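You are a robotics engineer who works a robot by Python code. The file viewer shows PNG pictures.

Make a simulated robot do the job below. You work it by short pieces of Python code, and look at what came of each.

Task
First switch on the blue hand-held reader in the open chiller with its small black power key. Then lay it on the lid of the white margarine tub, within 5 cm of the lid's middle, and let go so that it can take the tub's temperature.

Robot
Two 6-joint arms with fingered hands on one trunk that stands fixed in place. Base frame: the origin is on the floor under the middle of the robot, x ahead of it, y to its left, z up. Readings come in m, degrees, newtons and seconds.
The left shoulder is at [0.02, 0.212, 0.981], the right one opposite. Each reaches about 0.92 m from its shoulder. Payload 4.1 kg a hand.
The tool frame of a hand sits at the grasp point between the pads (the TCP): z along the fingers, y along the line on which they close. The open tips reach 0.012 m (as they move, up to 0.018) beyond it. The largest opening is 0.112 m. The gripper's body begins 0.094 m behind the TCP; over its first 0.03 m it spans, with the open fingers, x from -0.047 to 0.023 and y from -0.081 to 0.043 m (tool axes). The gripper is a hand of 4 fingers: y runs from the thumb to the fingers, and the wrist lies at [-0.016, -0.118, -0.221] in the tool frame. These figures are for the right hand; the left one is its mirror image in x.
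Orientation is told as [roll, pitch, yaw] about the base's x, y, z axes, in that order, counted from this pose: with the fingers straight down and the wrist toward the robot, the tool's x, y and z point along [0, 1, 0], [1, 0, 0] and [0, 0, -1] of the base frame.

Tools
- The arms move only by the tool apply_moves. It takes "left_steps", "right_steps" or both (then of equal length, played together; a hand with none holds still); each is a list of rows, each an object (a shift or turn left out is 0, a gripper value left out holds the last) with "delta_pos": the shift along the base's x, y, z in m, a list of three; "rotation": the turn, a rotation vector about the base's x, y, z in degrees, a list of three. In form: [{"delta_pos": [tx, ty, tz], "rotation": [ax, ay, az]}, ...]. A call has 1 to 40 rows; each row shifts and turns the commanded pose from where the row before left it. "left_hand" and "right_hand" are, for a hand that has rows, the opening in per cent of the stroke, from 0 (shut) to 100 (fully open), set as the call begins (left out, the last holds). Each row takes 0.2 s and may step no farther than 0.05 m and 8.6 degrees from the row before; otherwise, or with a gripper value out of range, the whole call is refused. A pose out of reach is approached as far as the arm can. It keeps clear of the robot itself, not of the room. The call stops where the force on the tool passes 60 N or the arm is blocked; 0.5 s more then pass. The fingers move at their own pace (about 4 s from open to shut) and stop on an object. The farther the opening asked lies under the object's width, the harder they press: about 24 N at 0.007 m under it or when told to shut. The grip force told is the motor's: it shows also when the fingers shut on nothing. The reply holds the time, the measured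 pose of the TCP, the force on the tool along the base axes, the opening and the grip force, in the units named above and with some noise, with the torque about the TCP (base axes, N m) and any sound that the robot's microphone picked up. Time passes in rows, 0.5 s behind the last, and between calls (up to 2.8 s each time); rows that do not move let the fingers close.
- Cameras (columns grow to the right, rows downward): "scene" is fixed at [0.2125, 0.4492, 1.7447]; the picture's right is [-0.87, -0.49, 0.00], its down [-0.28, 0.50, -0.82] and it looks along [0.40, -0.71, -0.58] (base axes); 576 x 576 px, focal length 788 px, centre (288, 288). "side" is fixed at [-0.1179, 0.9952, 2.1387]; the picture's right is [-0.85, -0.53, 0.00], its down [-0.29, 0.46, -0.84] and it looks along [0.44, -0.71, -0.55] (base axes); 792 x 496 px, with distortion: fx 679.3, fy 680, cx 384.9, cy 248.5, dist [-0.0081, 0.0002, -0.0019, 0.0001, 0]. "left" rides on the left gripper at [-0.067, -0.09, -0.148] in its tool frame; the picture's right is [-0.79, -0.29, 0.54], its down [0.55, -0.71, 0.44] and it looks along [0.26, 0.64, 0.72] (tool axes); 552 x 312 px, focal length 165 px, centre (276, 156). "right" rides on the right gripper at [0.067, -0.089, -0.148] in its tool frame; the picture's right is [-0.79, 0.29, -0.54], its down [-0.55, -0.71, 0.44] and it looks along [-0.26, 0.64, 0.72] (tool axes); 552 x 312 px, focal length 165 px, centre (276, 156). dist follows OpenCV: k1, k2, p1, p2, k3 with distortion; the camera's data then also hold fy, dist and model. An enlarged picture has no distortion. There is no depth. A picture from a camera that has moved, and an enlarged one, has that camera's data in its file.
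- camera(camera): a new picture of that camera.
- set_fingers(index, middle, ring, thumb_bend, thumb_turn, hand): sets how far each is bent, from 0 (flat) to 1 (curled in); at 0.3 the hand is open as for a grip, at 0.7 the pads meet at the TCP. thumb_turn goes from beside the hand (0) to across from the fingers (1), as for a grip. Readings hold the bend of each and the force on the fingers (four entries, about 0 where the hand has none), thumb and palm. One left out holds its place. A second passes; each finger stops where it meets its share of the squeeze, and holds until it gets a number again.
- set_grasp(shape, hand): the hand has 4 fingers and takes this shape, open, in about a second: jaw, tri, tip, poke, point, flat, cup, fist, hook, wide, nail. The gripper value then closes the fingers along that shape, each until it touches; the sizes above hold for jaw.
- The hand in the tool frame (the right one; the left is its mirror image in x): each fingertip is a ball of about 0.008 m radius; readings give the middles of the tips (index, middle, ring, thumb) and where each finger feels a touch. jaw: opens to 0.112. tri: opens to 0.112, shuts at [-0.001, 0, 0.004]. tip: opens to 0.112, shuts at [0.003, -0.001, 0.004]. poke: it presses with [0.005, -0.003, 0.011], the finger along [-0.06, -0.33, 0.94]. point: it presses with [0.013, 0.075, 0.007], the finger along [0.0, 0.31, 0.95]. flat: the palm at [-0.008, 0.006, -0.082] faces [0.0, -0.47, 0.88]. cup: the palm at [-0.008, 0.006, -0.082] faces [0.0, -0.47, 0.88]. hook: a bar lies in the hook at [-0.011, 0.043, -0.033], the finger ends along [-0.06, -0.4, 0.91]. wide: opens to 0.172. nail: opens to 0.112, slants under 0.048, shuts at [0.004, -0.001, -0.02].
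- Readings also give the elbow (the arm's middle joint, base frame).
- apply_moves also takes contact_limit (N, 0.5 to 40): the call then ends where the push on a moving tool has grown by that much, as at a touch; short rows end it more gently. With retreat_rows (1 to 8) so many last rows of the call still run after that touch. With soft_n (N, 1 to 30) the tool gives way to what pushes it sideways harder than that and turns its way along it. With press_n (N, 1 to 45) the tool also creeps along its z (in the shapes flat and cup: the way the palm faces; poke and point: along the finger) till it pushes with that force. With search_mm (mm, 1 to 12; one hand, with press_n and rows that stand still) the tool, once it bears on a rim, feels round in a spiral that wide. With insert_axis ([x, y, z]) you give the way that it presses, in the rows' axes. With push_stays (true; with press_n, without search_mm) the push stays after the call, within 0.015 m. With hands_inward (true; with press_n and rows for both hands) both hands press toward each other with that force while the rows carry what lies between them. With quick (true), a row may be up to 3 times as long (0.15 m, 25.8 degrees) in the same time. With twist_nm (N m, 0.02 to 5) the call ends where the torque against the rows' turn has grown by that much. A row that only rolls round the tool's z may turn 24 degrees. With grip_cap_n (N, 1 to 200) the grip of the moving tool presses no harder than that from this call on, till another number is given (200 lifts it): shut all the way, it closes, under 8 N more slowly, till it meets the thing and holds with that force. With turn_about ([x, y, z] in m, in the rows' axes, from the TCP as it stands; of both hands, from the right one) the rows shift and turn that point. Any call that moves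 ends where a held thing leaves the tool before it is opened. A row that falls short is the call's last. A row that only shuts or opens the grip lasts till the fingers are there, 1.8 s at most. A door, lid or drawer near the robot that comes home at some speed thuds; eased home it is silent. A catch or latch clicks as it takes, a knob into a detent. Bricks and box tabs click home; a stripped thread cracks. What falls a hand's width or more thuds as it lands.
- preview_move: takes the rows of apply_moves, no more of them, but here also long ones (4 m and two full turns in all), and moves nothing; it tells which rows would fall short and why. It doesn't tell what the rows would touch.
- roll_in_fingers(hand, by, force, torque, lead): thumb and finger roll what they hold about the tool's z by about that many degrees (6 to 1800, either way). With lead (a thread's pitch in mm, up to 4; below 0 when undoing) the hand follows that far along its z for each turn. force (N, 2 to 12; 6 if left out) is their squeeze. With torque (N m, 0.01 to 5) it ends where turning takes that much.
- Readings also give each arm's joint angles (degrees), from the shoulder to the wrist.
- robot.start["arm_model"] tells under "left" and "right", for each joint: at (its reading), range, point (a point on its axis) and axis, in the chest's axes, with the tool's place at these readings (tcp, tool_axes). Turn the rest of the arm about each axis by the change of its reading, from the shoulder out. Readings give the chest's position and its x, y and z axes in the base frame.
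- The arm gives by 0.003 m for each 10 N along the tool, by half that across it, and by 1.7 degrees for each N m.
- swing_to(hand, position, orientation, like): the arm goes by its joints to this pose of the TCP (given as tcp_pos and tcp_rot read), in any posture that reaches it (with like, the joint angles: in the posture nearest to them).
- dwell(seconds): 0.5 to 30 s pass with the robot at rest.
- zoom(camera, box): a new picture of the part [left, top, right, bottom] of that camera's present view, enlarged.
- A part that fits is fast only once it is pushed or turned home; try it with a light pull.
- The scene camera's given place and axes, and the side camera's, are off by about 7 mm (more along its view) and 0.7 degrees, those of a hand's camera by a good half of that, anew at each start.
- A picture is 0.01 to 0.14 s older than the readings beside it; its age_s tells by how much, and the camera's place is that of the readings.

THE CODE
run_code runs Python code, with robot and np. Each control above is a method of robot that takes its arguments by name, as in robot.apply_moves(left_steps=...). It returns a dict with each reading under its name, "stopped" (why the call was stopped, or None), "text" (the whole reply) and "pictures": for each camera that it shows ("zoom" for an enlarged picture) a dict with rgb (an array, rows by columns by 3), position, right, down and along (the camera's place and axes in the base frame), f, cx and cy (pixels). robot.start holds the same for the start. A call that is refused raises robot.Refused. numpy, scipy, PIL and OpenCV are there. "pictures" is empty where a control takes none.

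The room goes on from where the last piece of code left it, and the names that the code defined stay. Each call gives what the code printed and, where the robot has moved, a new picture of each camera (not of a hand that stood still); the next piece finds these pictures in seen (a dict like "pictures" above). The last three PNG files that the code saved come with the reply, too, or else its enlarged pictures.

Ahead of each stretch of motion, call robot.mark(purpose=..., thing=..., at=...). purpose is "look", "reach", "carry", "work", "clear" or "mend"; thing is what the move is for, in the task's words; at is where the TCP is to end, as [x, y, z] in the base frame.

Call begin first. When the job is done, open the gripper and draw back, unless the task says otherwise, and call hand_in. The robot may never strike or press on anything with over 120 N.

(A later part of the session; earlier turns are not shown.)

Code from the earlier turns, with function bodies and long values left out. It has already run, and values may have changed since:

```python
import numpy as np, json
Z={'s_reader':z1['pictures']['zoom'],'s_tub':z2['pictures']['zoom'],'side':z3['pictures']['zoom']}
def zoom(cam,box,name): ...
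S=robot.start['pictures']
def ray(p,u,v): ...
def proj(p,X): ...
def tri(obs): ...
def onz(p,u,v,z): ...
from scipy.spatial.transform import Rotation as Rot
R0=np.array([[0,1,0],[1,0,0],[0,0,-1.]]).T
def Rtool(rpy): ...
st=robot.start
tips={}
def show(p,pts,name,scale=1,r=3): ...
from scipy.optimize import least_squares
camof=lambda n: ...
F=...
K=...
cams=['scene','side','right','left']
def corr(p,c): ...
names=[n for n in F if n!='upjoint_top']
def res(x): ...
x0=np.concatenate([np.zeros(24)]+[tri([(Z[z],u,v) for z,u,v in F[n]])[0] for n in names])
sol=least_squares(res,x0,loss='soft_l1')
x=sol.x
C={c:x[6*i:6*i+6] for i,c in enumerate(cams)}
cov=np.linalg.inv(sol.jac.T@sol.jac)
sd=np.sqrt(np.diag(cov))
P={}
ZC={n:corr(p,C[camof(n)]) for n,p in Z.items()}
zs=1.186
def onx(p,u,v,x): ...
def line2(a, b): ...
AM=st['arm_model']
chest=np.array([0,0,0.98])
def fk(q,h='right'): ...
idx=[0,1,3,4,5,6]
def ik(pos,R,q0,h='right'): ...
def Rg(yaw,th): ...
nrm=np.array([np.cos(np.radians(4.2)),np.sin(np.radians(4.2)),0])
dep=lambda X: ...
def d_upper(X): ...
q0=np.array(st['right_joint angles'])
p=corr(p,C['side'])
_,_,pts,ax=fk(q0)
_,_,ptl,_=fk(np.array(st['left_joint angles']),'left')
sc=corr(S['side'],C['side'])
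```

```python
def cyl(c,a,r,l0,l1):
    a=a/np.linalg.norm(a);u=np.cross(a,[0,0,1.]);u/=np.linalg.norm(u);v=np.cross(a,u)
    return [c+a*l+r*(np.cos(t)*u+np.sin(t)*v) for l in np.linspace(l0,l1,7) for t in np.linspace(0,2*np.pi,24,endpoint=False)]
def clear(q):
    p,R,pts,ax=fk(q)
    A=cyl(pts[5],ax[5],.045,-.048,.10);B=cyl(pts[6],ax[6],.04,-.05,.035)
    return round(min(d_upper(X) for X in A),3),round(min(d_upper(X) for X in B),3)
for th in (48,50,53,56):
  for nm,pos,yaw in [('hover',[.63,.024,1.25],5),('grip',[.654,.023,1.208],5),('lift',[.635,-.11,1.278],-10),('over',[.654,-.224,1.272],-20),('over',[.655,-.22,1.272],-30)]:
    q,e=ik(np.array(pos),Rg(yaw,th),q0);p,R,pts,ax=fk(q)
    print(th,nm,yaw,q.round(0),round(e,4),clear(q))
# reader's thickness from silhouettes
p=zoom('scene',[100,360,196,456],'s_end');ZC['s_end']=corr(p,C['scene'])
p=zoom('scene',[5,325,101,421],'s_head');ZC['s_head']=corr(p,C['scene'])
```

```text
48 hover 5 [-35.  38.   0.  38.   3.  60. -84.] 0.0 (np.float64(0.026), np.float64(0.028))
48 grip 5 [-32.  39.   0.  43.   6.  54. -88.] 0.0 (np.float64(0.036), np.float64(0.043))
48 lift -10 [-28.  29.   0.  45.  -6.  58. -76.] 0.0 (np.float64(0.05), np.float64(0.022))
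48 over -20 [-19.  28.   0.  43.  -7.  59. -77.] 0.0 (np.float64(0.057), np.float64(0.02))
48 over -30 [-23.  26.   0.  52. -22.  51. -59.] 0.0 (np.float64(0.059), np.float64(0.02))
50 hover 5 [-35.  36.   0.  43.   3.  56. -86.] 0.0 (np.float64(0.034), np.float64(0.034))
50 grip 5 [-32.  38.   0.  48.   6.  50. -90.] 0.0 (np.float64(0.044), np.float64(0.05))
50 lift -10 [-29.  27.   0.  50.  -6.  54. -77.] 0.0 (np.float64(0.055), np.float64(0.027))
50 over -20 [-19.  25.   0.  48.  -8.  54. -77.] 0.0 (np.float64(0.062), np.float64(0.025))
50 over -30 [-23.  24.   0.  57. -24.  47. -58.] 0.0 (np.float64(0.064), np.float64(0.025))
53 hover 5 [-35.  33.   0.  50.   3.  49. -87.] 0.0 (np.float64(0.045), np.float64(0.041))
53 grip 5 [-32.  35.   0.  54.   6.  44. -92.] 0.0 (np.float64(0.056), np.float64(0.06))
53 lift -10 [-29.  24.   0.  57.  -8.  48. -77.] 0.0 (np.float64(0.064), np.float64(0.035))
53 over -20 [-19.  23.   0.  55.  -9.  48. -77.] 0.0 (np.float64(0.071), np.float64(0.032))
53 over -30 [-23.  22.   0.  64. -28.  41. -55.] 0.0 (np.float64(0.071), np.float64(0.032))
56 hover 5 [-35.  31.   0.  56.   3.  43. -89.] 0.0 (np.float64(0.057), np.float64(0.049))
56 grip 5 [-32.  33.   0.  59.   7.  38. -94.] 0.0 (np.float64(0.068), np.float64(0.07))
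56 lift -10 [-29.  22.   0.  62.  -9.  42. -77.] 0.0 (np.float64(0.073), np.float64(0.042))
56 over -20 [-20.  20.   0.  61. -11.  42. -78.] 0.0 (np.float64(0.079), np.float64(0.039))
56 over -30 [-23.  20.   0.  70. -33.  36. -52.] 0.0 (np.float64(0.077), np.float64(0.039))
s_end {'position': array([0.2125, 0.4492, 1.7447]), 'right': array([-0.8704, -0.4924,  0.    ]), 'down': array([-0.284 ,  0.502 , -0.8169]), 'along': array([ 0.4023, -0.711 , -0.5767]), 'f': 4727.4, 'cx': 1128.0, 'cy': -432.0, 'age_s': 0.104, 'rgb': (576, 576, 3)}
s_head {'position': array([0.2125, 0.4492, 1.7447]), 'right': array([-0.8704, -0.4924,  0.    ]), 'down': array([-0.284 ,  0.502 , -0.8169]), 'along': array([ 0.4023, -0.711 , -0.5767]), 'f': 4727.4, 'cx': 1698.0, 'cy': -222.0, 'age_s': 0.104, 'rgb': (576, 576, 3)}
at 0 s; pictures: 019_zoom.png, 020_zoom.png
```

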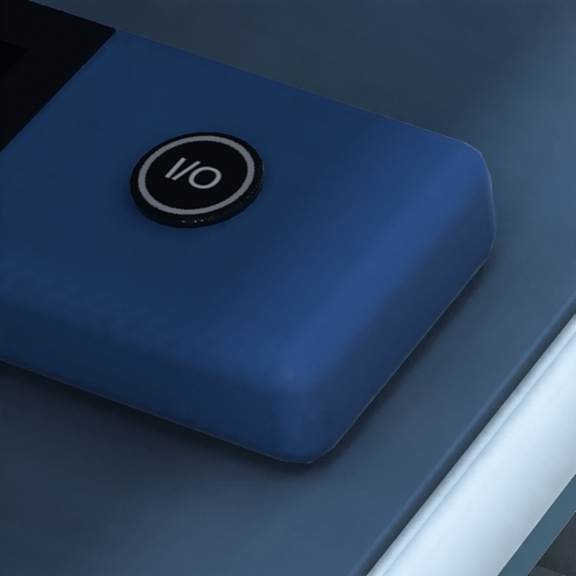

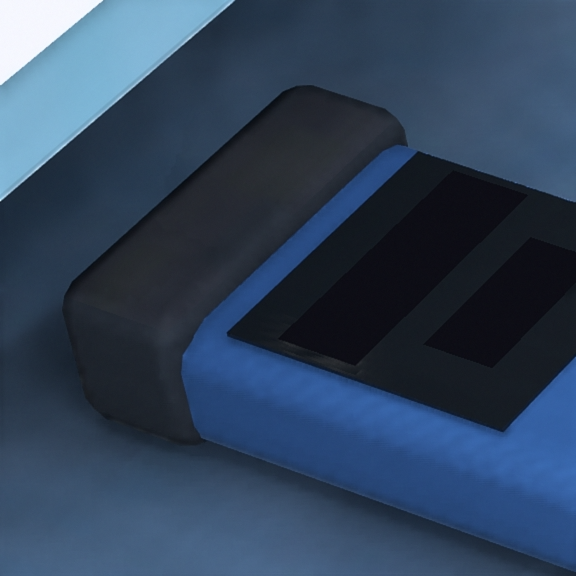

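```python
from scipy.spatial.transform import Slerp
from math import comb
def bez(Pts,s):
    n=len(Pts)-1;return sum(comb(n,i)*(1-s)**(n-i)*s**i*np.array(Pts[i],float) for i in range(n+1))
def ease(t,a=.25):
    v=1/(1-a)
    if t<a: return v*t*t/(2*a)
    if t>1-a: return 1-v*(1-t)**2/(2*a)
    return v*(t-a/2)
def path(Pts,Ra,Rb,n,r0=0,r1=1):
    sl=Slerp([0,1],Rot.from_matrix([Ra,Rb]));out=[]
    for k in range(n+1):
        t=k/n;out.append((bez(Pts,ease(t)),sl(np.clip(ease(np.clip((t-r0)/(r1-r0),0,1)),0,1)).as_matrix()))
    return out
def rows(poses):
    return [{'delta_pos':[float(v) for v in b[0]-a[0]],'rotation':[float(v) for v in Rot.from_matrix(b[1]@a[1].T).as_rotvec(degrees=True)]} for a,b in zip(poses[:-1],poses[1:])]
def pose(r): return np.array(r['right_tcp_pos']),Rtool(r['right_tcp_rot'])
def check(poses,q,step=1):
    for p,R in poses[::step]:
        q,e=ik(p,R,q);print(p.round(3),q.round(0),round(e,3),[float(c) for c in clear(q)],'elbow',fk(q)[2][3].round(2))
def rep(r):
    for k in r:
        if k.startswith('right') or k in('stopped','t') or 'sound' in k: print(k,r[k])
TH=48;RG=Rg(5,TH)
p0,Rs=pose(st)
pre=np.array([0.605,0.020,1.252])
ps=path([p0,[0.40,-0.09,1.31],[0.50,0.005,1.262],pre],Rs,RG,20,0,.92)
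check(ps,q0);rw=rows(ps)
print(max(np.linalg.norm(r['delta_pos']) for r in rw),max(np.linalg.norm(r['rotation']) for r in rw))
print(robot.preview_move(right_steps=rw)['text'])
```

```text
[ 0.334 -0.204  1.347] [-55.   2.   0.  65. -44. 103.  40.] 0.0 [0.312, 0.27] elbow [ 0.05 -0.3   1.34]
[ 0.335 -0.202  1.346] [-56.   2.   0.  66. -44. 102.  40.] 0.0 [0.312, 0.269] elbow [ 0.05 -0.3   1.34]
[ 0.339 -0.195  1.344] [-56.   2.   0.  67. -44. 100.  39.] 0.0 [0.31, 0.266] elbow [ 0.05 -0.3   1.34]
[ 0.346 -0.184  1.34 ] [-56.   2.   0.  70. -44.  96.  37.] 0.0 [0.307, 0.261] elbow [ 0.05 -0.3   1.34]
[ 0.356 -0.169  1.335] [-57.   2.   0.  73. -44.  92.  34.] 0.0 [0.303, 0.254] elbow [ 0.05 -0.3   1.34]
[ 0.37  -0.149  1.328] [-57.   2.   0.  77. -44.  85.  30.] 0.0 [0.295, 0.244] elbow [ 0.05 -0.3   1.34]
[ 0.385 -0.128  1.32 ] [-56.   2.   0.  80. -44.  79.  25.] 0.0 [0.282, 0.232] elbow [ 0.05 -0.3   1.34]
[ 0.402 -0.108  1.312] [-55.   3.   0.  83. -43.  72.  20.] 0.0 [0.267, 0.218] elbow [ 0.05 -0.3   1.34]
[ 0.419 -0.089  1.304] [-54.   4.   0.  84. -42.  66.  14.] 0.0 [0.25, 0.203] elbow [ 0.06 -0.29  1.34]
[ 0.437 -0.072  1.297] [-52.   5.   0.  86. -41.  59.   6.] 0.0 [0.233, 0.187] elbow [ 0.06 -0.28  1.34]
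[ 0.455 -0.055  1.289] [-51.   7.   0.  86. -39.  54.  -2.] 0.0 [0.214, 0.171] elbow [ 0.07 -0.28  1.34]
[ 0.474 -0.04   1.282] [-49.   9.   0.  85. -35.  49. -12.] 0.0 [0.193, 0.153] elbow [ 0.08 -0.27  1.34]
[ 0.493 -0.026  1.276] [-47.  11.   0.  83. -30.  45. -24.] 0.0 [0.172, 0.136] elbow [ 0.09 -0.26  1.34]
[ 0.513 -0.013  1.27 ] [-45.  14.   0.  79. -23.  43. -37.] 0.0 [0.149, 0.118] elbow [ 0.11 -0.25  1.34]
[ 0.533 -0.003  1.265] [-43.  17.   0.  75. -15.  44. -52.] 0.0 [0.125, 0.1] elbow [ 0.13 -0.24  1.34]
[0.553 0.006 1.26 ] [-41.  21.   0.  68.  -8.  46. -64.] 0.0 [0.101, 0.083] elbow [ 0.15 -0.22  1.33]
[0.572 0.013 1.256] [-39.  25.   0.  62.  -3.  49. -74.] 0.0 [0.081, 0.069] elbow [ 0.17 -0.21  1.32]
[0.586 0.016 1.254] [-37.  28.   0.  57.   0.  52. -80.] 0.0 [0.065, 0.057] elbow [ 0.18 -0.2   1.32]
[0.597 0.019 1.253] [-36.  30.   0.  53.   2.  54. -82.] 0.0 [0.055, 0.049] elbow [ 0.2  -0.19  1.31]
[0.603 0.02  1.252] [-36.  32.   0.  50.   2.  55. -83.] 0.0 [0.049, 0.044] elbow [ 0.2  -0.19  1.31]
[0.605 0.02  1.252] [-36.  32.   0.  49.   2.  55. -83.] 0.0 [0.047, 0.043] elbow [ 0.2  -0.19  1.3 ]
0.02725427605972089 7.872336837194338
every row is in reach
right fingertips at the last pose, as now bent (base frame): [[0.595, 0.082, 1.241], [0.61, 0.084, 1.258], [0.622, 0.085, 1.278], [0.613, -0.044, 1.251]]
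at 0 s; pictures: scene, side
```

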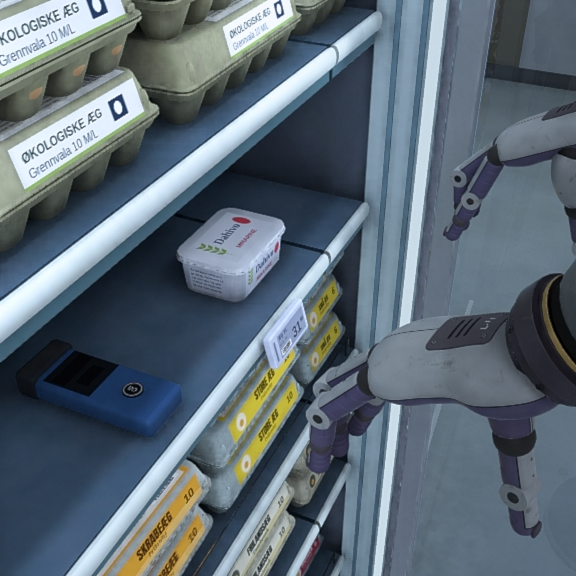

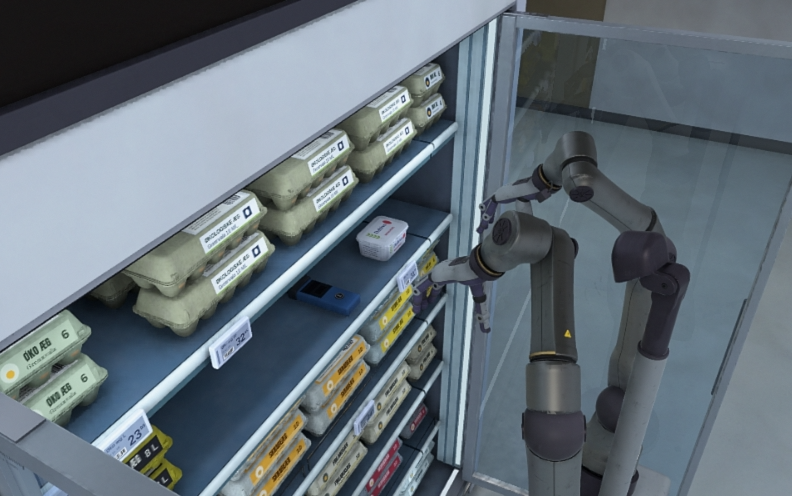

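```python
pre=np.array([0.628,0.021,1.248])
robot.mark(purpose='reach',thing="the reader's small black power key",at=list(map(float,pre)))
r=robot.set_grasp(shape='poke',hand='right');rep(r)
p0,Rs=pose(r)
ps=path([p0,[0.40,-0.095,1.31],[0.52,0.005,1.262],pre],Rs,RG,20,0,.92)
r=robot.apply_moves(right_steps=rows(ps));rep(r);r_pre=r
cmd=ps[-1]
```

```text
stopped None
t 1.6
right_tcp_pos [0.3341, -0.2045, 1.3471]
right_tcp_rot [0.0, 0.1, -5.6]
right_wrist_force [0.3, -0.2, -0.3]
right_ft_torque [0.01, 0.0, -0.02]
right_width 0.0
right_finger_force 0.0
right_shape poke
right_bend [0.69, 0.89, 0.89, 1.0, 0.94]
right_finger forces [0.0, 0.1, 0.1, 0.1, 0.0, 0.0]
right_fingertips [[0.0067, 0.0053, 0.0038], [-0.0103, -0.0133, -0.0306], [-0.0282, -0.0185, -0.0369], [0.0125, 0.0012, -0.0421]]
right_joint angles [-55.4, 2.0, 0.0, 65.5, -44.1, 102.4, 40.3]
right_elbow [0.0481, -0.3016, 1.3408]
stopped None
t 6.1
right_tcp_pos [0.6295, 0.0197, 1.2487]
right_tcp_rot [-47.8, -0.1, 94.7]
right_wrist_force [-0.7, 0.1, -0.2]
right_ft_torque [-0.01, -0.02, -0.02]
right_width 0.0
right_finger_force 0.2
right_shape poke
right_bend [0.71, 0.91, 0.94, 1.0, 1.0]
right_finger forces [0.1, 0.0, 0.0, 0.0, 0.0, 0.0]
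right_fingertips [[0.0059, -0.0001, 0.004], [-0.0112, -0.0159, -0.0355], [-0.0267, -0.0213, -0.0453], [0.0071, -0.003, -0.0455]]
right_joint angles [-34.3, 37.1, 0.0, 40.3, 3.3, 59.2, -84.5]
right_elbow [0.2301, -0.1723, 1.2918]
right joints allow a turn about the tool's z of [30.0, 0.0]
at 6 s; pictures: scene, right, side
```

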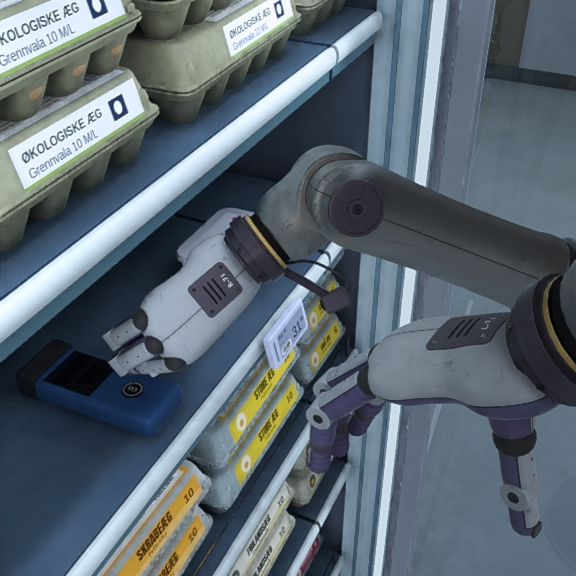

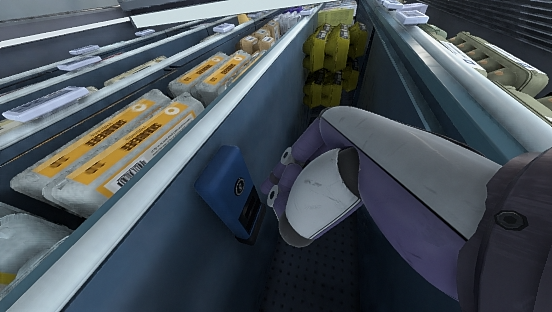

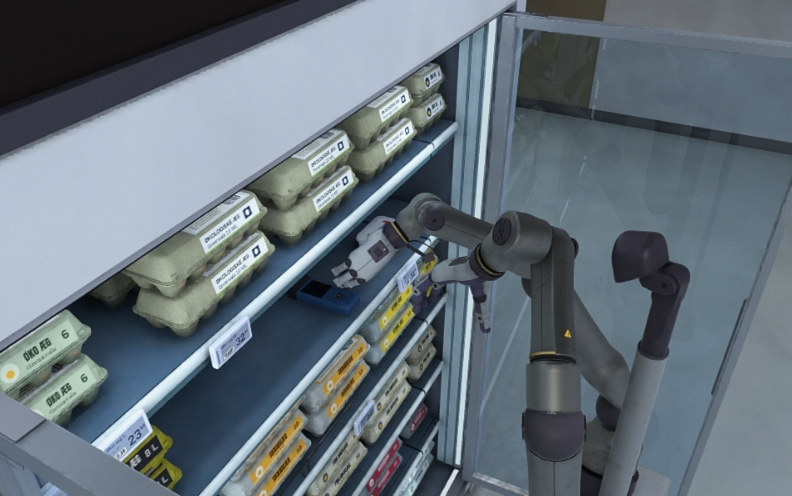

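```python
pp,Rp=pose(r);tipw=pp+Rp@np.array(r['right_fingertips'][0]);print(tipw)
p=zoom('right',[185,135,325,255],'r_hover');show(corr(p,C['right']),[P[k] for k in('key','dnl','dnr','dfl','dfr')]+[tipw],'a.png',3,4)
p=zoom('scene',[80,315,190,425],'s_hover');show(corr(p,C['scene']),[P['key'],tipw],'b.png',1,4)
```

```text
[0.62851061 0.01953068 1.24164221]
r_hover {'position': array([ 0.4818, -0.0822,  1.2985]), 'right': array([0.1093, 0.2941, 0.9495]), 'down': array([ 0.7497, -0.6515,  0.1155]), 'along': array([ 0.6526,  0.6993, -0.2918]), 'f': 428.5, 'cx': 330.6, 'cy': 54.6, 'age_s': 0.09, 'rgb': (312, 552, 3)}
s_hover {'position': array([0.2125, 0.4492, 1.7447]), 'right': array([-0.8704, -0.4924,  0.    ]), 'down': array([-0.284 ,  0.502 , -0.8169]), 'along': array([ 0.4023, -0.711 , -0.5767]), 'f': 4125.7, 'cx': 1089.2, 'cy': -141.4, 'age_s': 0.104, 'rgb': (576, 576, 3)}
at 6 s; pictures: a.png, b.png
```

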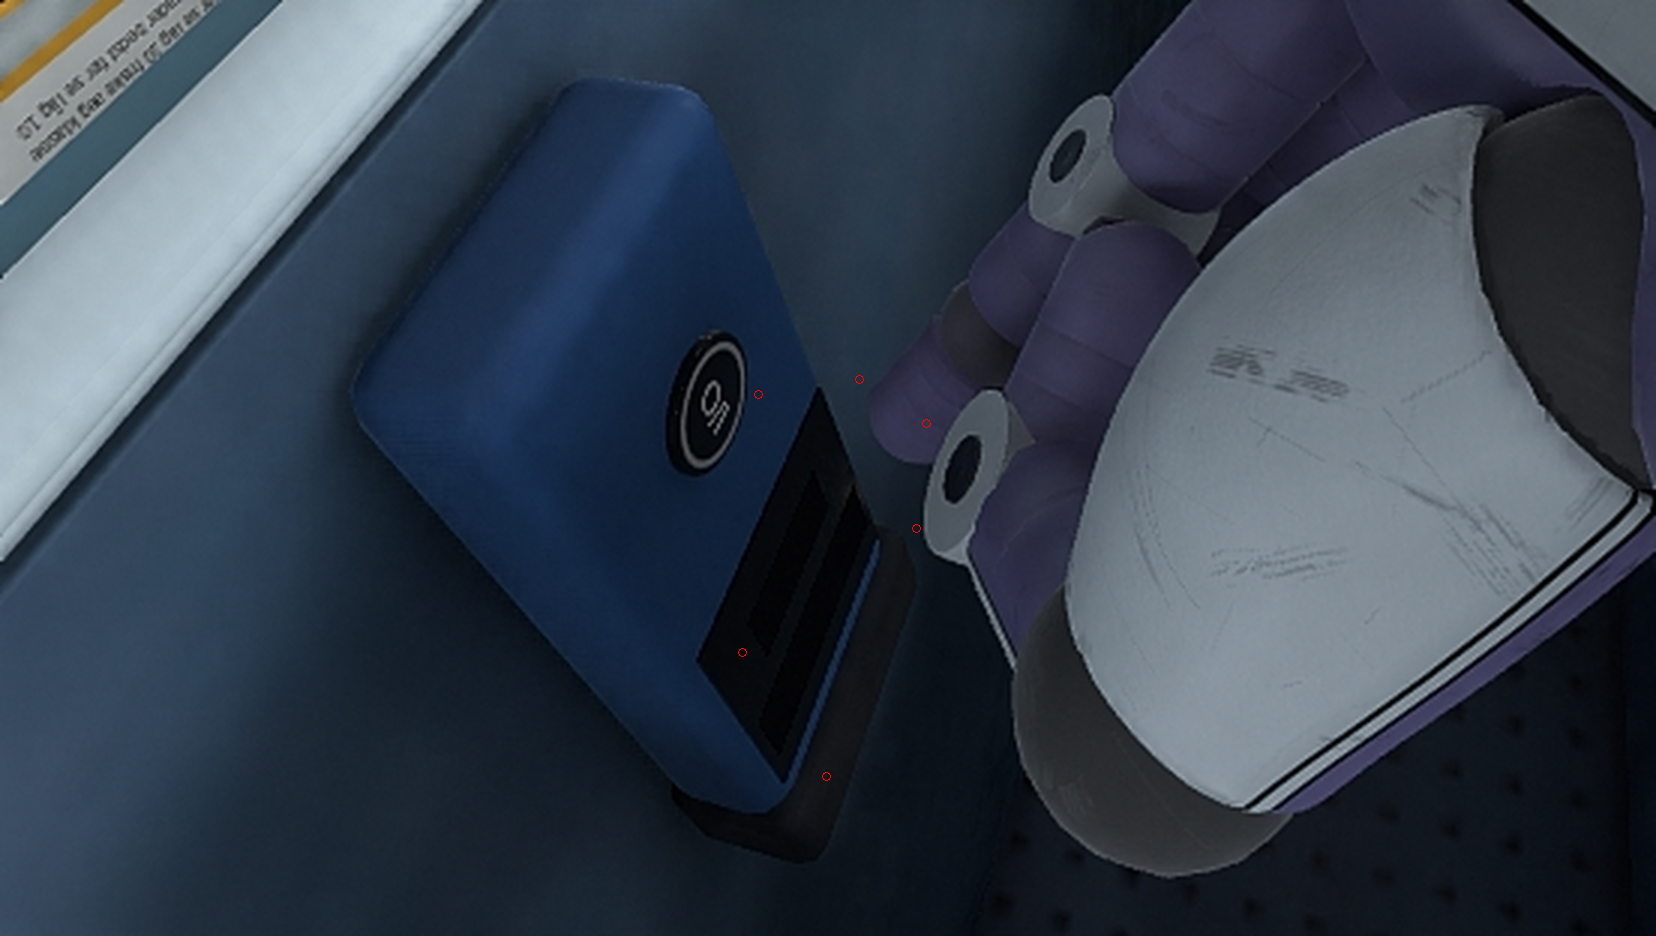

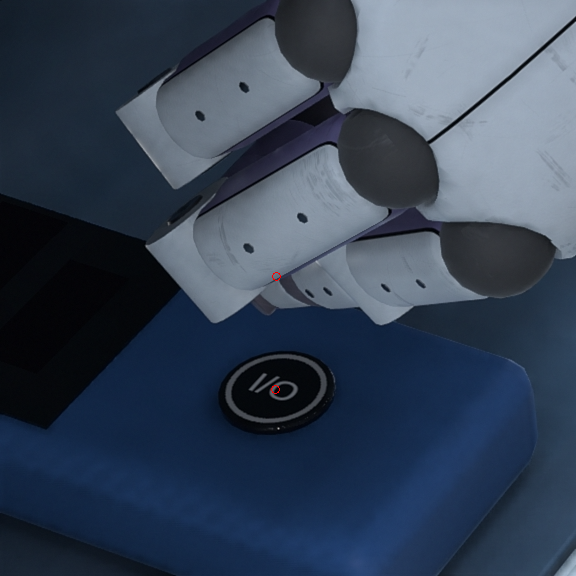

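```python
for k,(u,v) in {'key':(713,403),'dnl':(820,387),'dnr':(696,660),'dfl':(877,536),'dfr':(784,783)}.items(): F[k].append(('r_hover',u/3,v/3))
K.append((tipw,'r_hover',917/3,416/3))
def solve():
    global C,P,ZC,x
    sol=least_squares(res,x,loss='soft_l1');x=sol.x
    C={c:x[6*i:6*i+6] for i,c in enumerate(cams)}
    for c in cams: print(c,(C[c][:3]*1000).round(1),np.degrees(C[c][3:]).round(2))
    sd=np.sqrt(np.diag(np.linalg.inv(sol.jac.T@sol.jac)))
    for j,n in enumerate(names): P[n]=x[24+3*j:27+3*j];print(n,P[n].round(4),(sd[24+3*j:27+3*j]*1000).round(1))
    print(res(x)[24:].round(1))
    ZC={n:corr(p,C[camof(n)]) for n,p in Z.items()}
solve()
print('shelf edge',line2((ZC['s_reader'],(385,574),(575,337)),(ZC['r_hover'],(0,597/3),(495/3,0))))
print('shelf edge',line2((ZC['r_reader'],(0,165),(255,310)),(ZC['s_reader'],(385,574),(575,337))))
show(ZC['r_hover'],[P[k] for k in('key','dnl','dnr','dfl','dfr')]+[tipw],'a.png',3,4)
```

```text
scene [-1.8 -2.4  6.1] [-0.31  0.07  0.04]
side [-3.4 -0.6 -2.3] [-0.13 -0.46  0.23]
right [2.4 1.2 4.4] [-0.32  0.15 -0.17]
left [-1.1  0.3  7.5] [-0.25 -0.01 -0.25]
key [0.6339 0.0186 1.2089] [1.3 1.  1.3]
dnl [0.6654 0.0473 1.2077] [1.4 1.1 1.4]
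dnr [ 0.6696 -0.0044  1.2078] [1.6 1.  1.4]
dfl [0.7209 0.052  1.2079] [1.7 1.2 1.5]
dfr [7.252e-01 5.000e-04 1.208e+00] [1.8 1.2 1.5]
red [ 0.6906 -0.275   1.2345] [2.3 1.9 2. ]
red2 [ 0.6401 -0.2764  1.2093] [2.1 1.9 2. ]
stem [ 0.6542 -0.2023  1.235 ] [1.9 1.5 1.7]
upjoint_bot [ 0.6021 -0.3327  1.4136] [2.3 2.6 1.7]
lojoint [ 0.604  -0.3301  1.1813] [2.6 3.1 2.7]
egg6 [ 0.6372 -0.3854  1.5052] [3.  2.9 1.8]
[-0.3 -0.1  0.9  0.2  0.1 -0.1 -0.5 -0.2 -0.4 -0.1 -0.4 -0.4  0.2 -0.
 -0.5  0.4  0.1 -0.3 -0.1 -0.3  0.3  0.8  0.   0.2  0.4 -1.  -0.1 -0.2
  0.   0.4  0.4  0.  -1.1  0.   0.4 -0.   0.7  0.3  0.8 -0.3  0.1 -0.1
 -0.3 -0.3 -0.5  0.7 -0.1  0.5  0.5  0.4 -0.2  0.   0.6  0.   0.3  0.
 -0.2  0.1  0.  -0.1 -0.2  0.4 -0.3  0.3 -0.1 -0.4 -0.2  0.3  0.6 -0.3
  0.5 -0.3  0.1  0.2  0.1 -0.  -0.3 -1.  -1.   0.1  0.1 -0.1 -0.1  0.2
 -0.  -0.   0.1 -0.1 -0.1 -0.   0.1 -0.3 -0.8 -0.3 -1.4  0.   1.  -0.6
  0.4  0.1 -0.4  1.1 -0.2 -0.1 -0.8 -0.7 -0.3 -0.1]
shelf edge [array([0.5698, 0.1   , 1.184 ]), array([ 0.5832, -0.3   ,  1.2102])]
shelf edge [array([0.5706, 0.1   , 1.1827]), array([ 0.5918, -0.3   ,  1.1955])]
at 6 s; pictures: a.png
```

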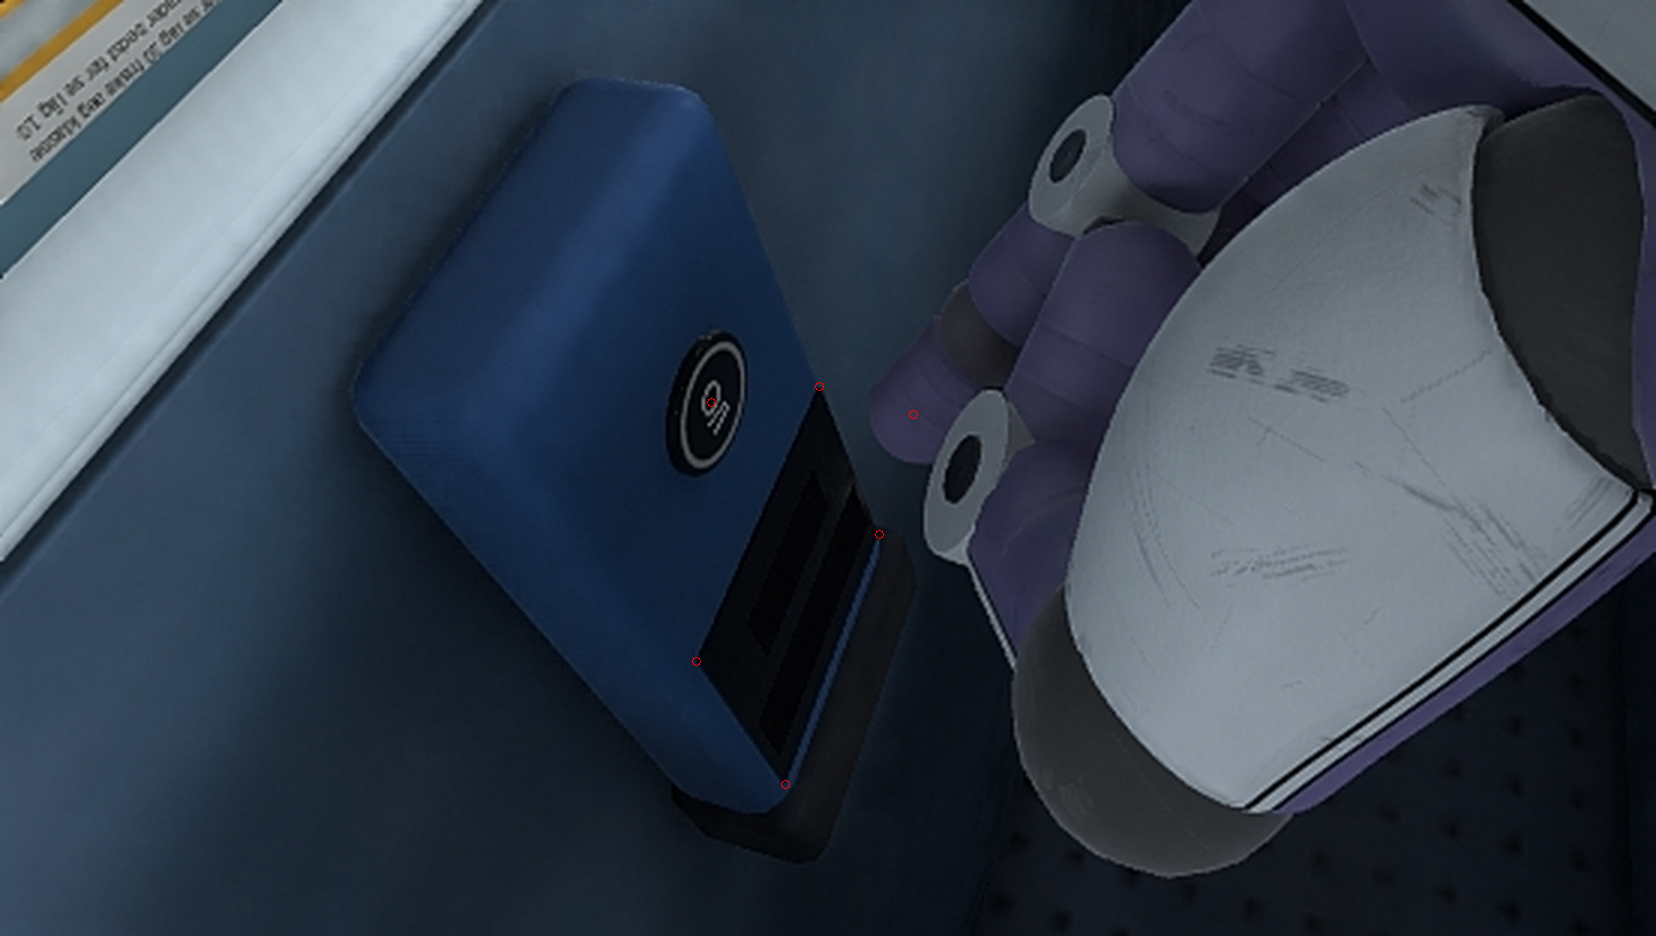

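```python
robot.mark(purpose='work',thing="the reader's small black power key",at=[0.635,0.0187,1.220])
rw=[{'delta_pos':[0.003,-0.0005,-0.005]},{'delta_pos':[0.0017,-0.0003,-0.005]},{'delta_pos':[0.0008,-0.0002,-0.005]},{'delta_pos':[0,0,-0.004]},{'delta_pos':[0,0,-0.003]}]+[{'delta_pos':[0,0,-0.0015]}]*8
r=robot.apply_moves(right_steps=rw,contact_limit=5);print(r['text'])
pp,Rp=pose(r);print(pp+Rp@np.array(r['right_fingertips'][0]))
p=zoom('right',[205,135,345,255],'r_press')
p=zoom('scene',[10,290,200,450],'s_press')
```

```text
t: 9.0
left_tcp_pos: [0.3069, 0.0987, 1.3474]
left_tcp_rot: [-0.1, -0.1, -5.6]
left_wrist_force: [0.4, 0.1, -0.4]
left_ft_torque: [0.02, 0.02, 0.0]
left_width: 0.1117
left_finger_force: 0.1
left_shape: jaw
left_bend: [0.3, 0.3, 0.3, 0.3, 0.97]
left_finger forces: [0.0, 0.0, 0.0, 0.0, 0.0, 0.0]
left_fingertips: [[-0.0116, 0.0637, 0.0041], [0.011, 0.0634, 0.0035], [0.0335, 0.0642, -0.0005], [-0.0005, -0.0641, 0.002]]
left_joint angles: [-67.3, 7.0, 0.0, 65.4, -40.6, 101.8, 44.2]
left_elbow: [0.0515, 0.2628, 1.3489]
right_tcp_pos: [0.6327, 0.02, 1.2219]
right_tcp_rot: [-48.1, -0.3, 94.7]
right_wrist_force: [0.3, 0.5, 1.2]
right_ft_torque: [-0.01, -0.02, -0.02]
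right_width: 0.0
right_finger_force: 0.1
right_shape: poke
right_bend: [0.71, 0.91, 0.94, 1.0, 1.0]
right_finger forces: [1.4, 0.0, 0.1, 0.0, 0.0, 0.0]
right_fingertips: [[0.0062, 0.0004, 0.0033], [-0.0112, -0.0159, -0.0355], [-0.0267, -0.0213, -0.0453], [0.0071, -0.003, -0.0455]]
right_touch: [[0.0098, 0.0024, 0.0125], -, -, -]
right_joint angles: [-33.1, 35.0, 0.0, 49.5, 4.7, 51.9, -86.6]
right_elbow: [0.2243, -0.1836, 1.291]
right joints allow a turn about the tool's z of: [30.0, -10.0]
chest position: [0.001, -0.0005, 0.9797]
chest axes: [[1.0, 0.0, 0.0], [0.0, 1.0, 0.0], [0.0, 0.0, 1.0]]
heard: click
stopped in row 12 (right hand): the force on the tool changed by as much as was asked; the commanded pose now lies on the row's line, as far along as the tool got
[0.63098563 0.02029622 1.21508361]
r_press {'position': array([ 0.4856, -0.0838,  1.2725]), 'right': array([0.1051, 0.2919, 0.9507]), 'down': array([ 0.7494, -0.6516,  0.1172]), 'along': array([ 0.6536,  0.7002, -0.2872]), 'f': 428.5, 'cx': 278.6, 'cy': 54.6, 'age_s': 0.09, 'rgb': (312, 552, 3)}
s_press {'position': array([0.2125, 0.4492, 1.7447]), 'right': array([-0.8704, -0.4924,  0.    ]), 'down': array([-0.284 ,  0.502 , -0.8169]), 'along': array([ 0.4023, -0.711 , -0.5767]), 'f': 2388.6, 'cx': 842.8, 'cy': 39.4, 'age_s': 0.104, 'rgb': (576, 576, 3)}
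at 9 s; pictures: scene, right, side, 029_zoom.png, 030_zoom.png
```

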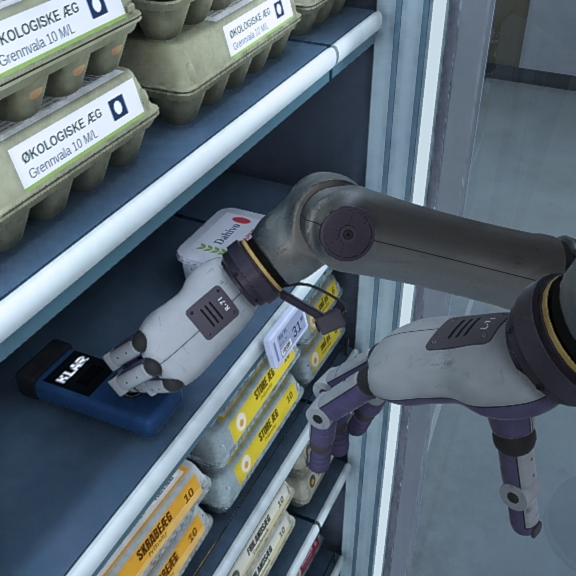

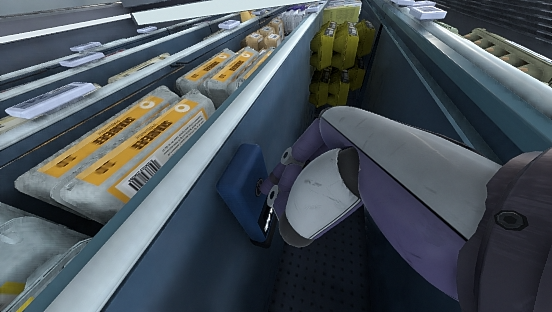

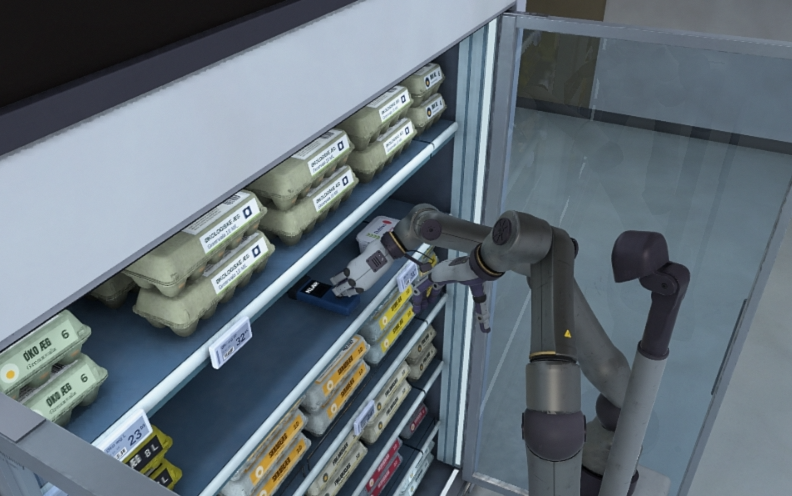

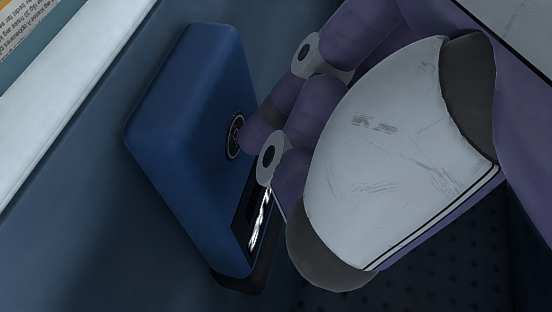

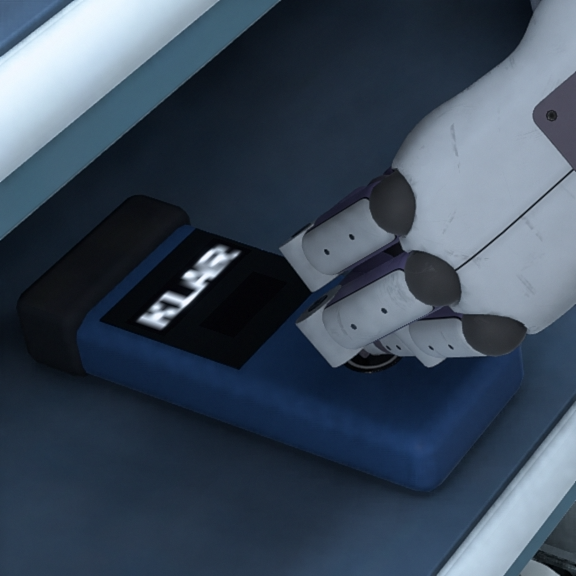

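```python
robot.mark(purpose='reach',thing='the blue hand-held reader',at=[0.661,0.021,1.204])
pp,Rp=pose(r)
ps=path([pp,pp+[0,0,0.014],pp+[0.005,0,0.018]],Rp,Rp,4)
r=robot.apply_moves(right_steps=rows(ps))
r=robot.set_grasp(shape='tri',hand='right');rep(r);print([l for l in r['text'].split('\n') if 'heard' in l])
pp,Rp=pose(r);print([(pp+Rp@np.array(t)).round(4) for t in r['right_fingertips']])
p=zoom('right',[180,125,340,265],'r_open');ZC['r_open']=corr(p,C['right'])
# rounded-box fit of the reader to its silhouettes
ax_=(P['dfl']+P['dfr']-P['dnl']-P['dnr']);ax_[2]=0;ax_/=np.linalg.norm(ax_);ay_=np.cross([0,0,1],ax_);o_=(P['dnl']+P['dnr'])/2
print('yaw',np.degrees(np.arctan2(ax_[1],ax_[0])),o_)
sil=[('r_hover',u/3,v/3) for u,v in [(620,79),(560,93),(460,230),(365,360),(353,400),(370,438),(520,610),(660,775),(760,245),(700,95)]]+[('s_end',u,v) for u,v in [(10,365),(150,413),(270,455),(310,464),(400,365),(485,262),(496,225),(484,155),(460,141),(300,88)]]+[('r_reader',u,v) for u,v in [(141,200),(180,143),(300,229)]]
def sdf(X,b):
    L=np.stack([(X-o_)@ax_,(X-o_)@ay_,X[:,2]],1)
    lo=np.array([b[0],-b[1],b[2]]);hi=np.array([.09,b[1],b[3]]);q=np.abs(L-(lo+hi)/2)-((hi-lo)/2-b[4])
    return np.linalg.norm(np.maximum(q,0),axis=1)+np.minimum(q.max(1),0)-b[4]
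def rs(b):
    out=[]
    for z,u,v in sil:
        o,d=ray(ZC[z],u,v);t0=np.linalg.norm(o_-o);out.append(sdf(o+np.outer(np.linspace(t0-.12,t0+.12,1500),d),b).min()*1000)
    return out
s=least_squares(rs,[-.07,.031,1.182,1.207,.006],diff_step=1e-4);print(s.x.round(4),np.round(s.fun,1))
print('head',[((onz(ZC['s_head'],u,v,1.207)-o_)@ax_).round(4) for u,v in [(170,192),(280,95)]])
```

```text
stopped None
t 11.0
right_tcp_pos [0.6373, 0.0195, 1.2395]
right_tcp_rot [-48.0, -0.3, 95.3]
right_wrist_force [0.0, -0.3, -0.2]
right_ft_torque [0.0, 0.01, -0.02]
right_width 0.1049
right_finger_force 0.1
right_shape tri
right_bend [0.32, 0.33, 0.94, 0.33, 0.98]
right_finger forces [0.0, 0.0, 0.0, 0.0, 0.1, 0.0]
right_fingertips [[0.0131, 0.0597, 0.0047], [-0.0107, 0.0597, 0.0058], [-0.0267, -0.0213, -0.0453], [0.0003, -0.0613, 0.003]]
right_joint angles [-33.1, 38.6, 0.0, 38.7, 4.7, 59.3, -86.3]
right_elbow [0.2397, -0.1729, 1.2817]
[]
[array([0.6265, 0.0785, 1.2269]), array([0.6432, 0.08  , 1.2439]), array([ 0.6236, -0.0034,  1.2895]), array([ 0.645 , -0.0413,  1.2369])]
r_open {'position': array([ 0.4922, -0.0844,  1.2888]), 'right': array([0.1032, 0.2932, 0.9505]), 'down': array([ 0.7556, -0.6446,  0.1168]), 'along': array([ 0.647 ,  0.7061, -0.2881]), 'f': 367.3, 'cx': 311.7, 'cy': 69.1, 'age_s': 0.086, 'rgb': (312, 552, 3)}
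yaw 4.9668131010924075 [0.66746845 0.02142951 1.20775521]
[-0.0733  0.0311  1.1821  1.2069  0.0069] [-0.6 -0.5 -0.5 -0.5 -0.8 -0.4 -0.1  0.9 -0.3  0.2  0.3  0.  -0.1  0.6
  0.6  0.8  0.2  0.3 -0.1 -0.  -0.6  0.3  0.2]
head [np.float64(0.0894), np.float64(0.0888)]
at 11 s; pictures: scene, right, side, 034_zoom.png
```

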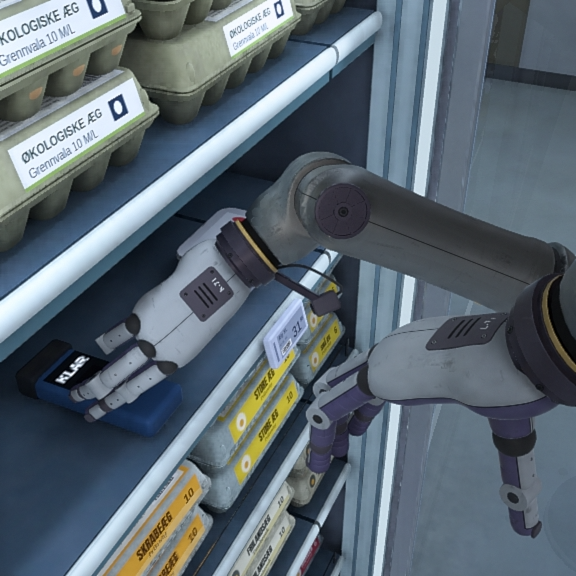

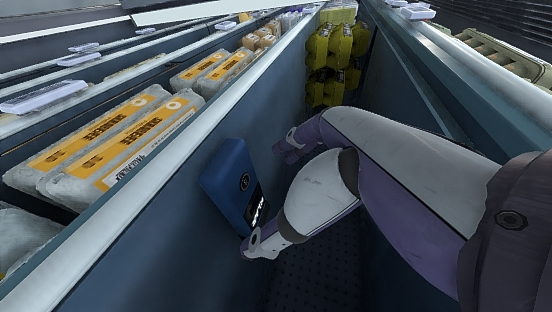

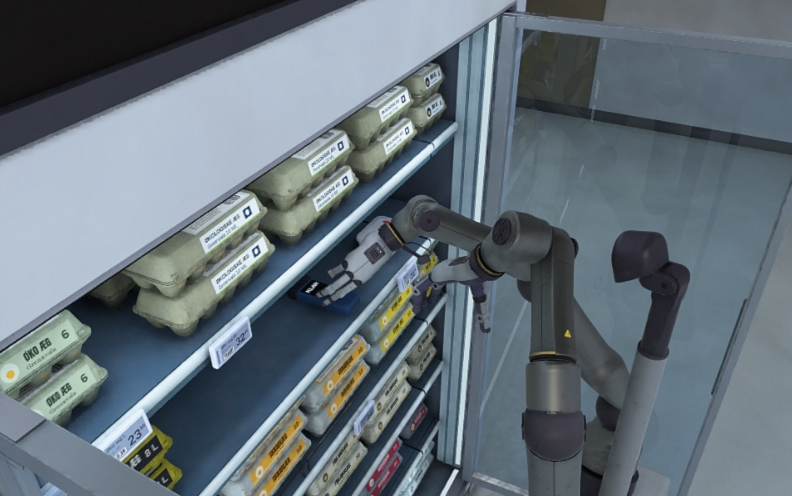

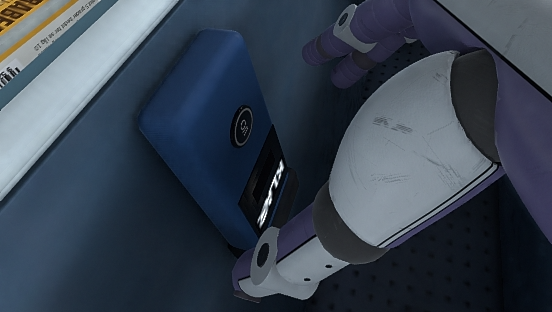

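```python
G=np.array([0.666,0.0213,1.204])
robot.mark(purpose='reach',thing='the blue hand-held reader',at=list(map(float,G)))
ps=path([pp,[0.658,0.021,1.224],G],Rp,RG,10)
check(ps,np.array(r['right_joint angles']),2)
r=robot.apply_moves(right_steps=rows(ps),right_hand=72,contact_limit=3);rep(r)
pp,Rp=pose(r);print([(pp+Rp@np.array(t)).round(4) for t in r['right_fingertips']])
p=zoom('right',[200,100,360,280],'r_g')
p=zoom('scene',[10,290,200,450],'s_g')
```

```text
[0.637 0.02  1.24 ] [-33.  38.   0.  39.   5.  59. -86.] 0.0 [0.028, 0.031] elbow [ 0.24 -0.17  1.28]
[0.642 0.02  1.236] [-33.  39.   0.  38.   5.  59. -87.] 0.0 [0.026, 0.031] elbow [ 0.24 -0.17  1.28]
[0.651 0.02  1.228] [-32.  41.   0.  37.   5.  59. -87.] 0.0 [0.023, 0.031] elbow [ 0.25 -0.17  1.27]
[0.658 0.021 1.218] [-32.  42.   0.  37.   6.  58. -88.] 0.0 [0.026, 0.033] elbow [ 0.25 -0.16  1.27]
[0.664 0.021 1.208] [-31.  42.   0.  38.   6.  57. -89.] 0.0 [0.03, 0.036] elbow [ 0.26 -0.16  1.27]
[0.666 0.021 1.204] [-31.  42.   0.  39.   6.  56. -89.] 0.0 [0.032, 0.039] elbow [ 0.26 -0.17  1.26]
stopped None
t 13.5
right_tcp_pos [0.6666, 0.021, 1.2051]
right_tcp_rot [-47.9, 0.0, 94.9]
right_wrist_force [0.4, -0.3, -0.2]
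right_ft_torque [0.01, 0.02, 0.01]
right_width 0.0817
right_finger_force 0.1
right_shape tri
right_bend [0.41, 0.41, 0.94, 0.41, 0.99]
right_finger forces [0.0, 0.0, 0.0, 0.0, 0.0, 0.0]
right_fingertips [[0.0105, 0.0482, 0.0045], [-0.0111, 0.0479, 0.0038], [-0.0275, -0.0223, -0.0446], [0.0006, -0.0492, 0.0047]]
right_joint angles [-30.7, 42.3, 0.0, 38.3, 6.3, 56.2, -89.2]
right_elbow [0.256, -0.1628, 1.2656]
right joints allow a turn about the tool's z of [30.0, 0.0]
[array([0.6588, 0.0687, 1.1943]), array([0.6727, 0.0696, 1.2108]), array([ 0.6539, -0.0025,  1.2554]), array([ 0.6739, -0.0278,  1.2015])]
r_g {'position': array([ 0.5216, -0.0811,  1.2544]), 'right': array([0.1042, 0.2973, 0.9491]), 'down': array([ 0.7518, -0.6483,  0.1205]), 'along': array([ 0.6511,  0.7009, -0.2911]), 'f': 285.6, 'cx': 269.1, 'cy': 97.1, 'age_s': 0.089, 'rgb': (312, 552, 3)}
s_g {'position': array([0.2125, 0.4492, 1.7447]), 'right': array([-0.8704, -0.4924,  0.    ]), 'down': array([-0.284 ,  0.502 , -0.8169]), 'along': array([ 0.4023, -0.711 , -0.5767]), 'f': 2388.6, 'cx': 842.8, 'cy': 39.4, 'age_s': 0.103, 'rgb': (576, 576, 3)}
at 14 s; pictures: scene, right, side, 037_zoom.png, 038_zoom.png
```

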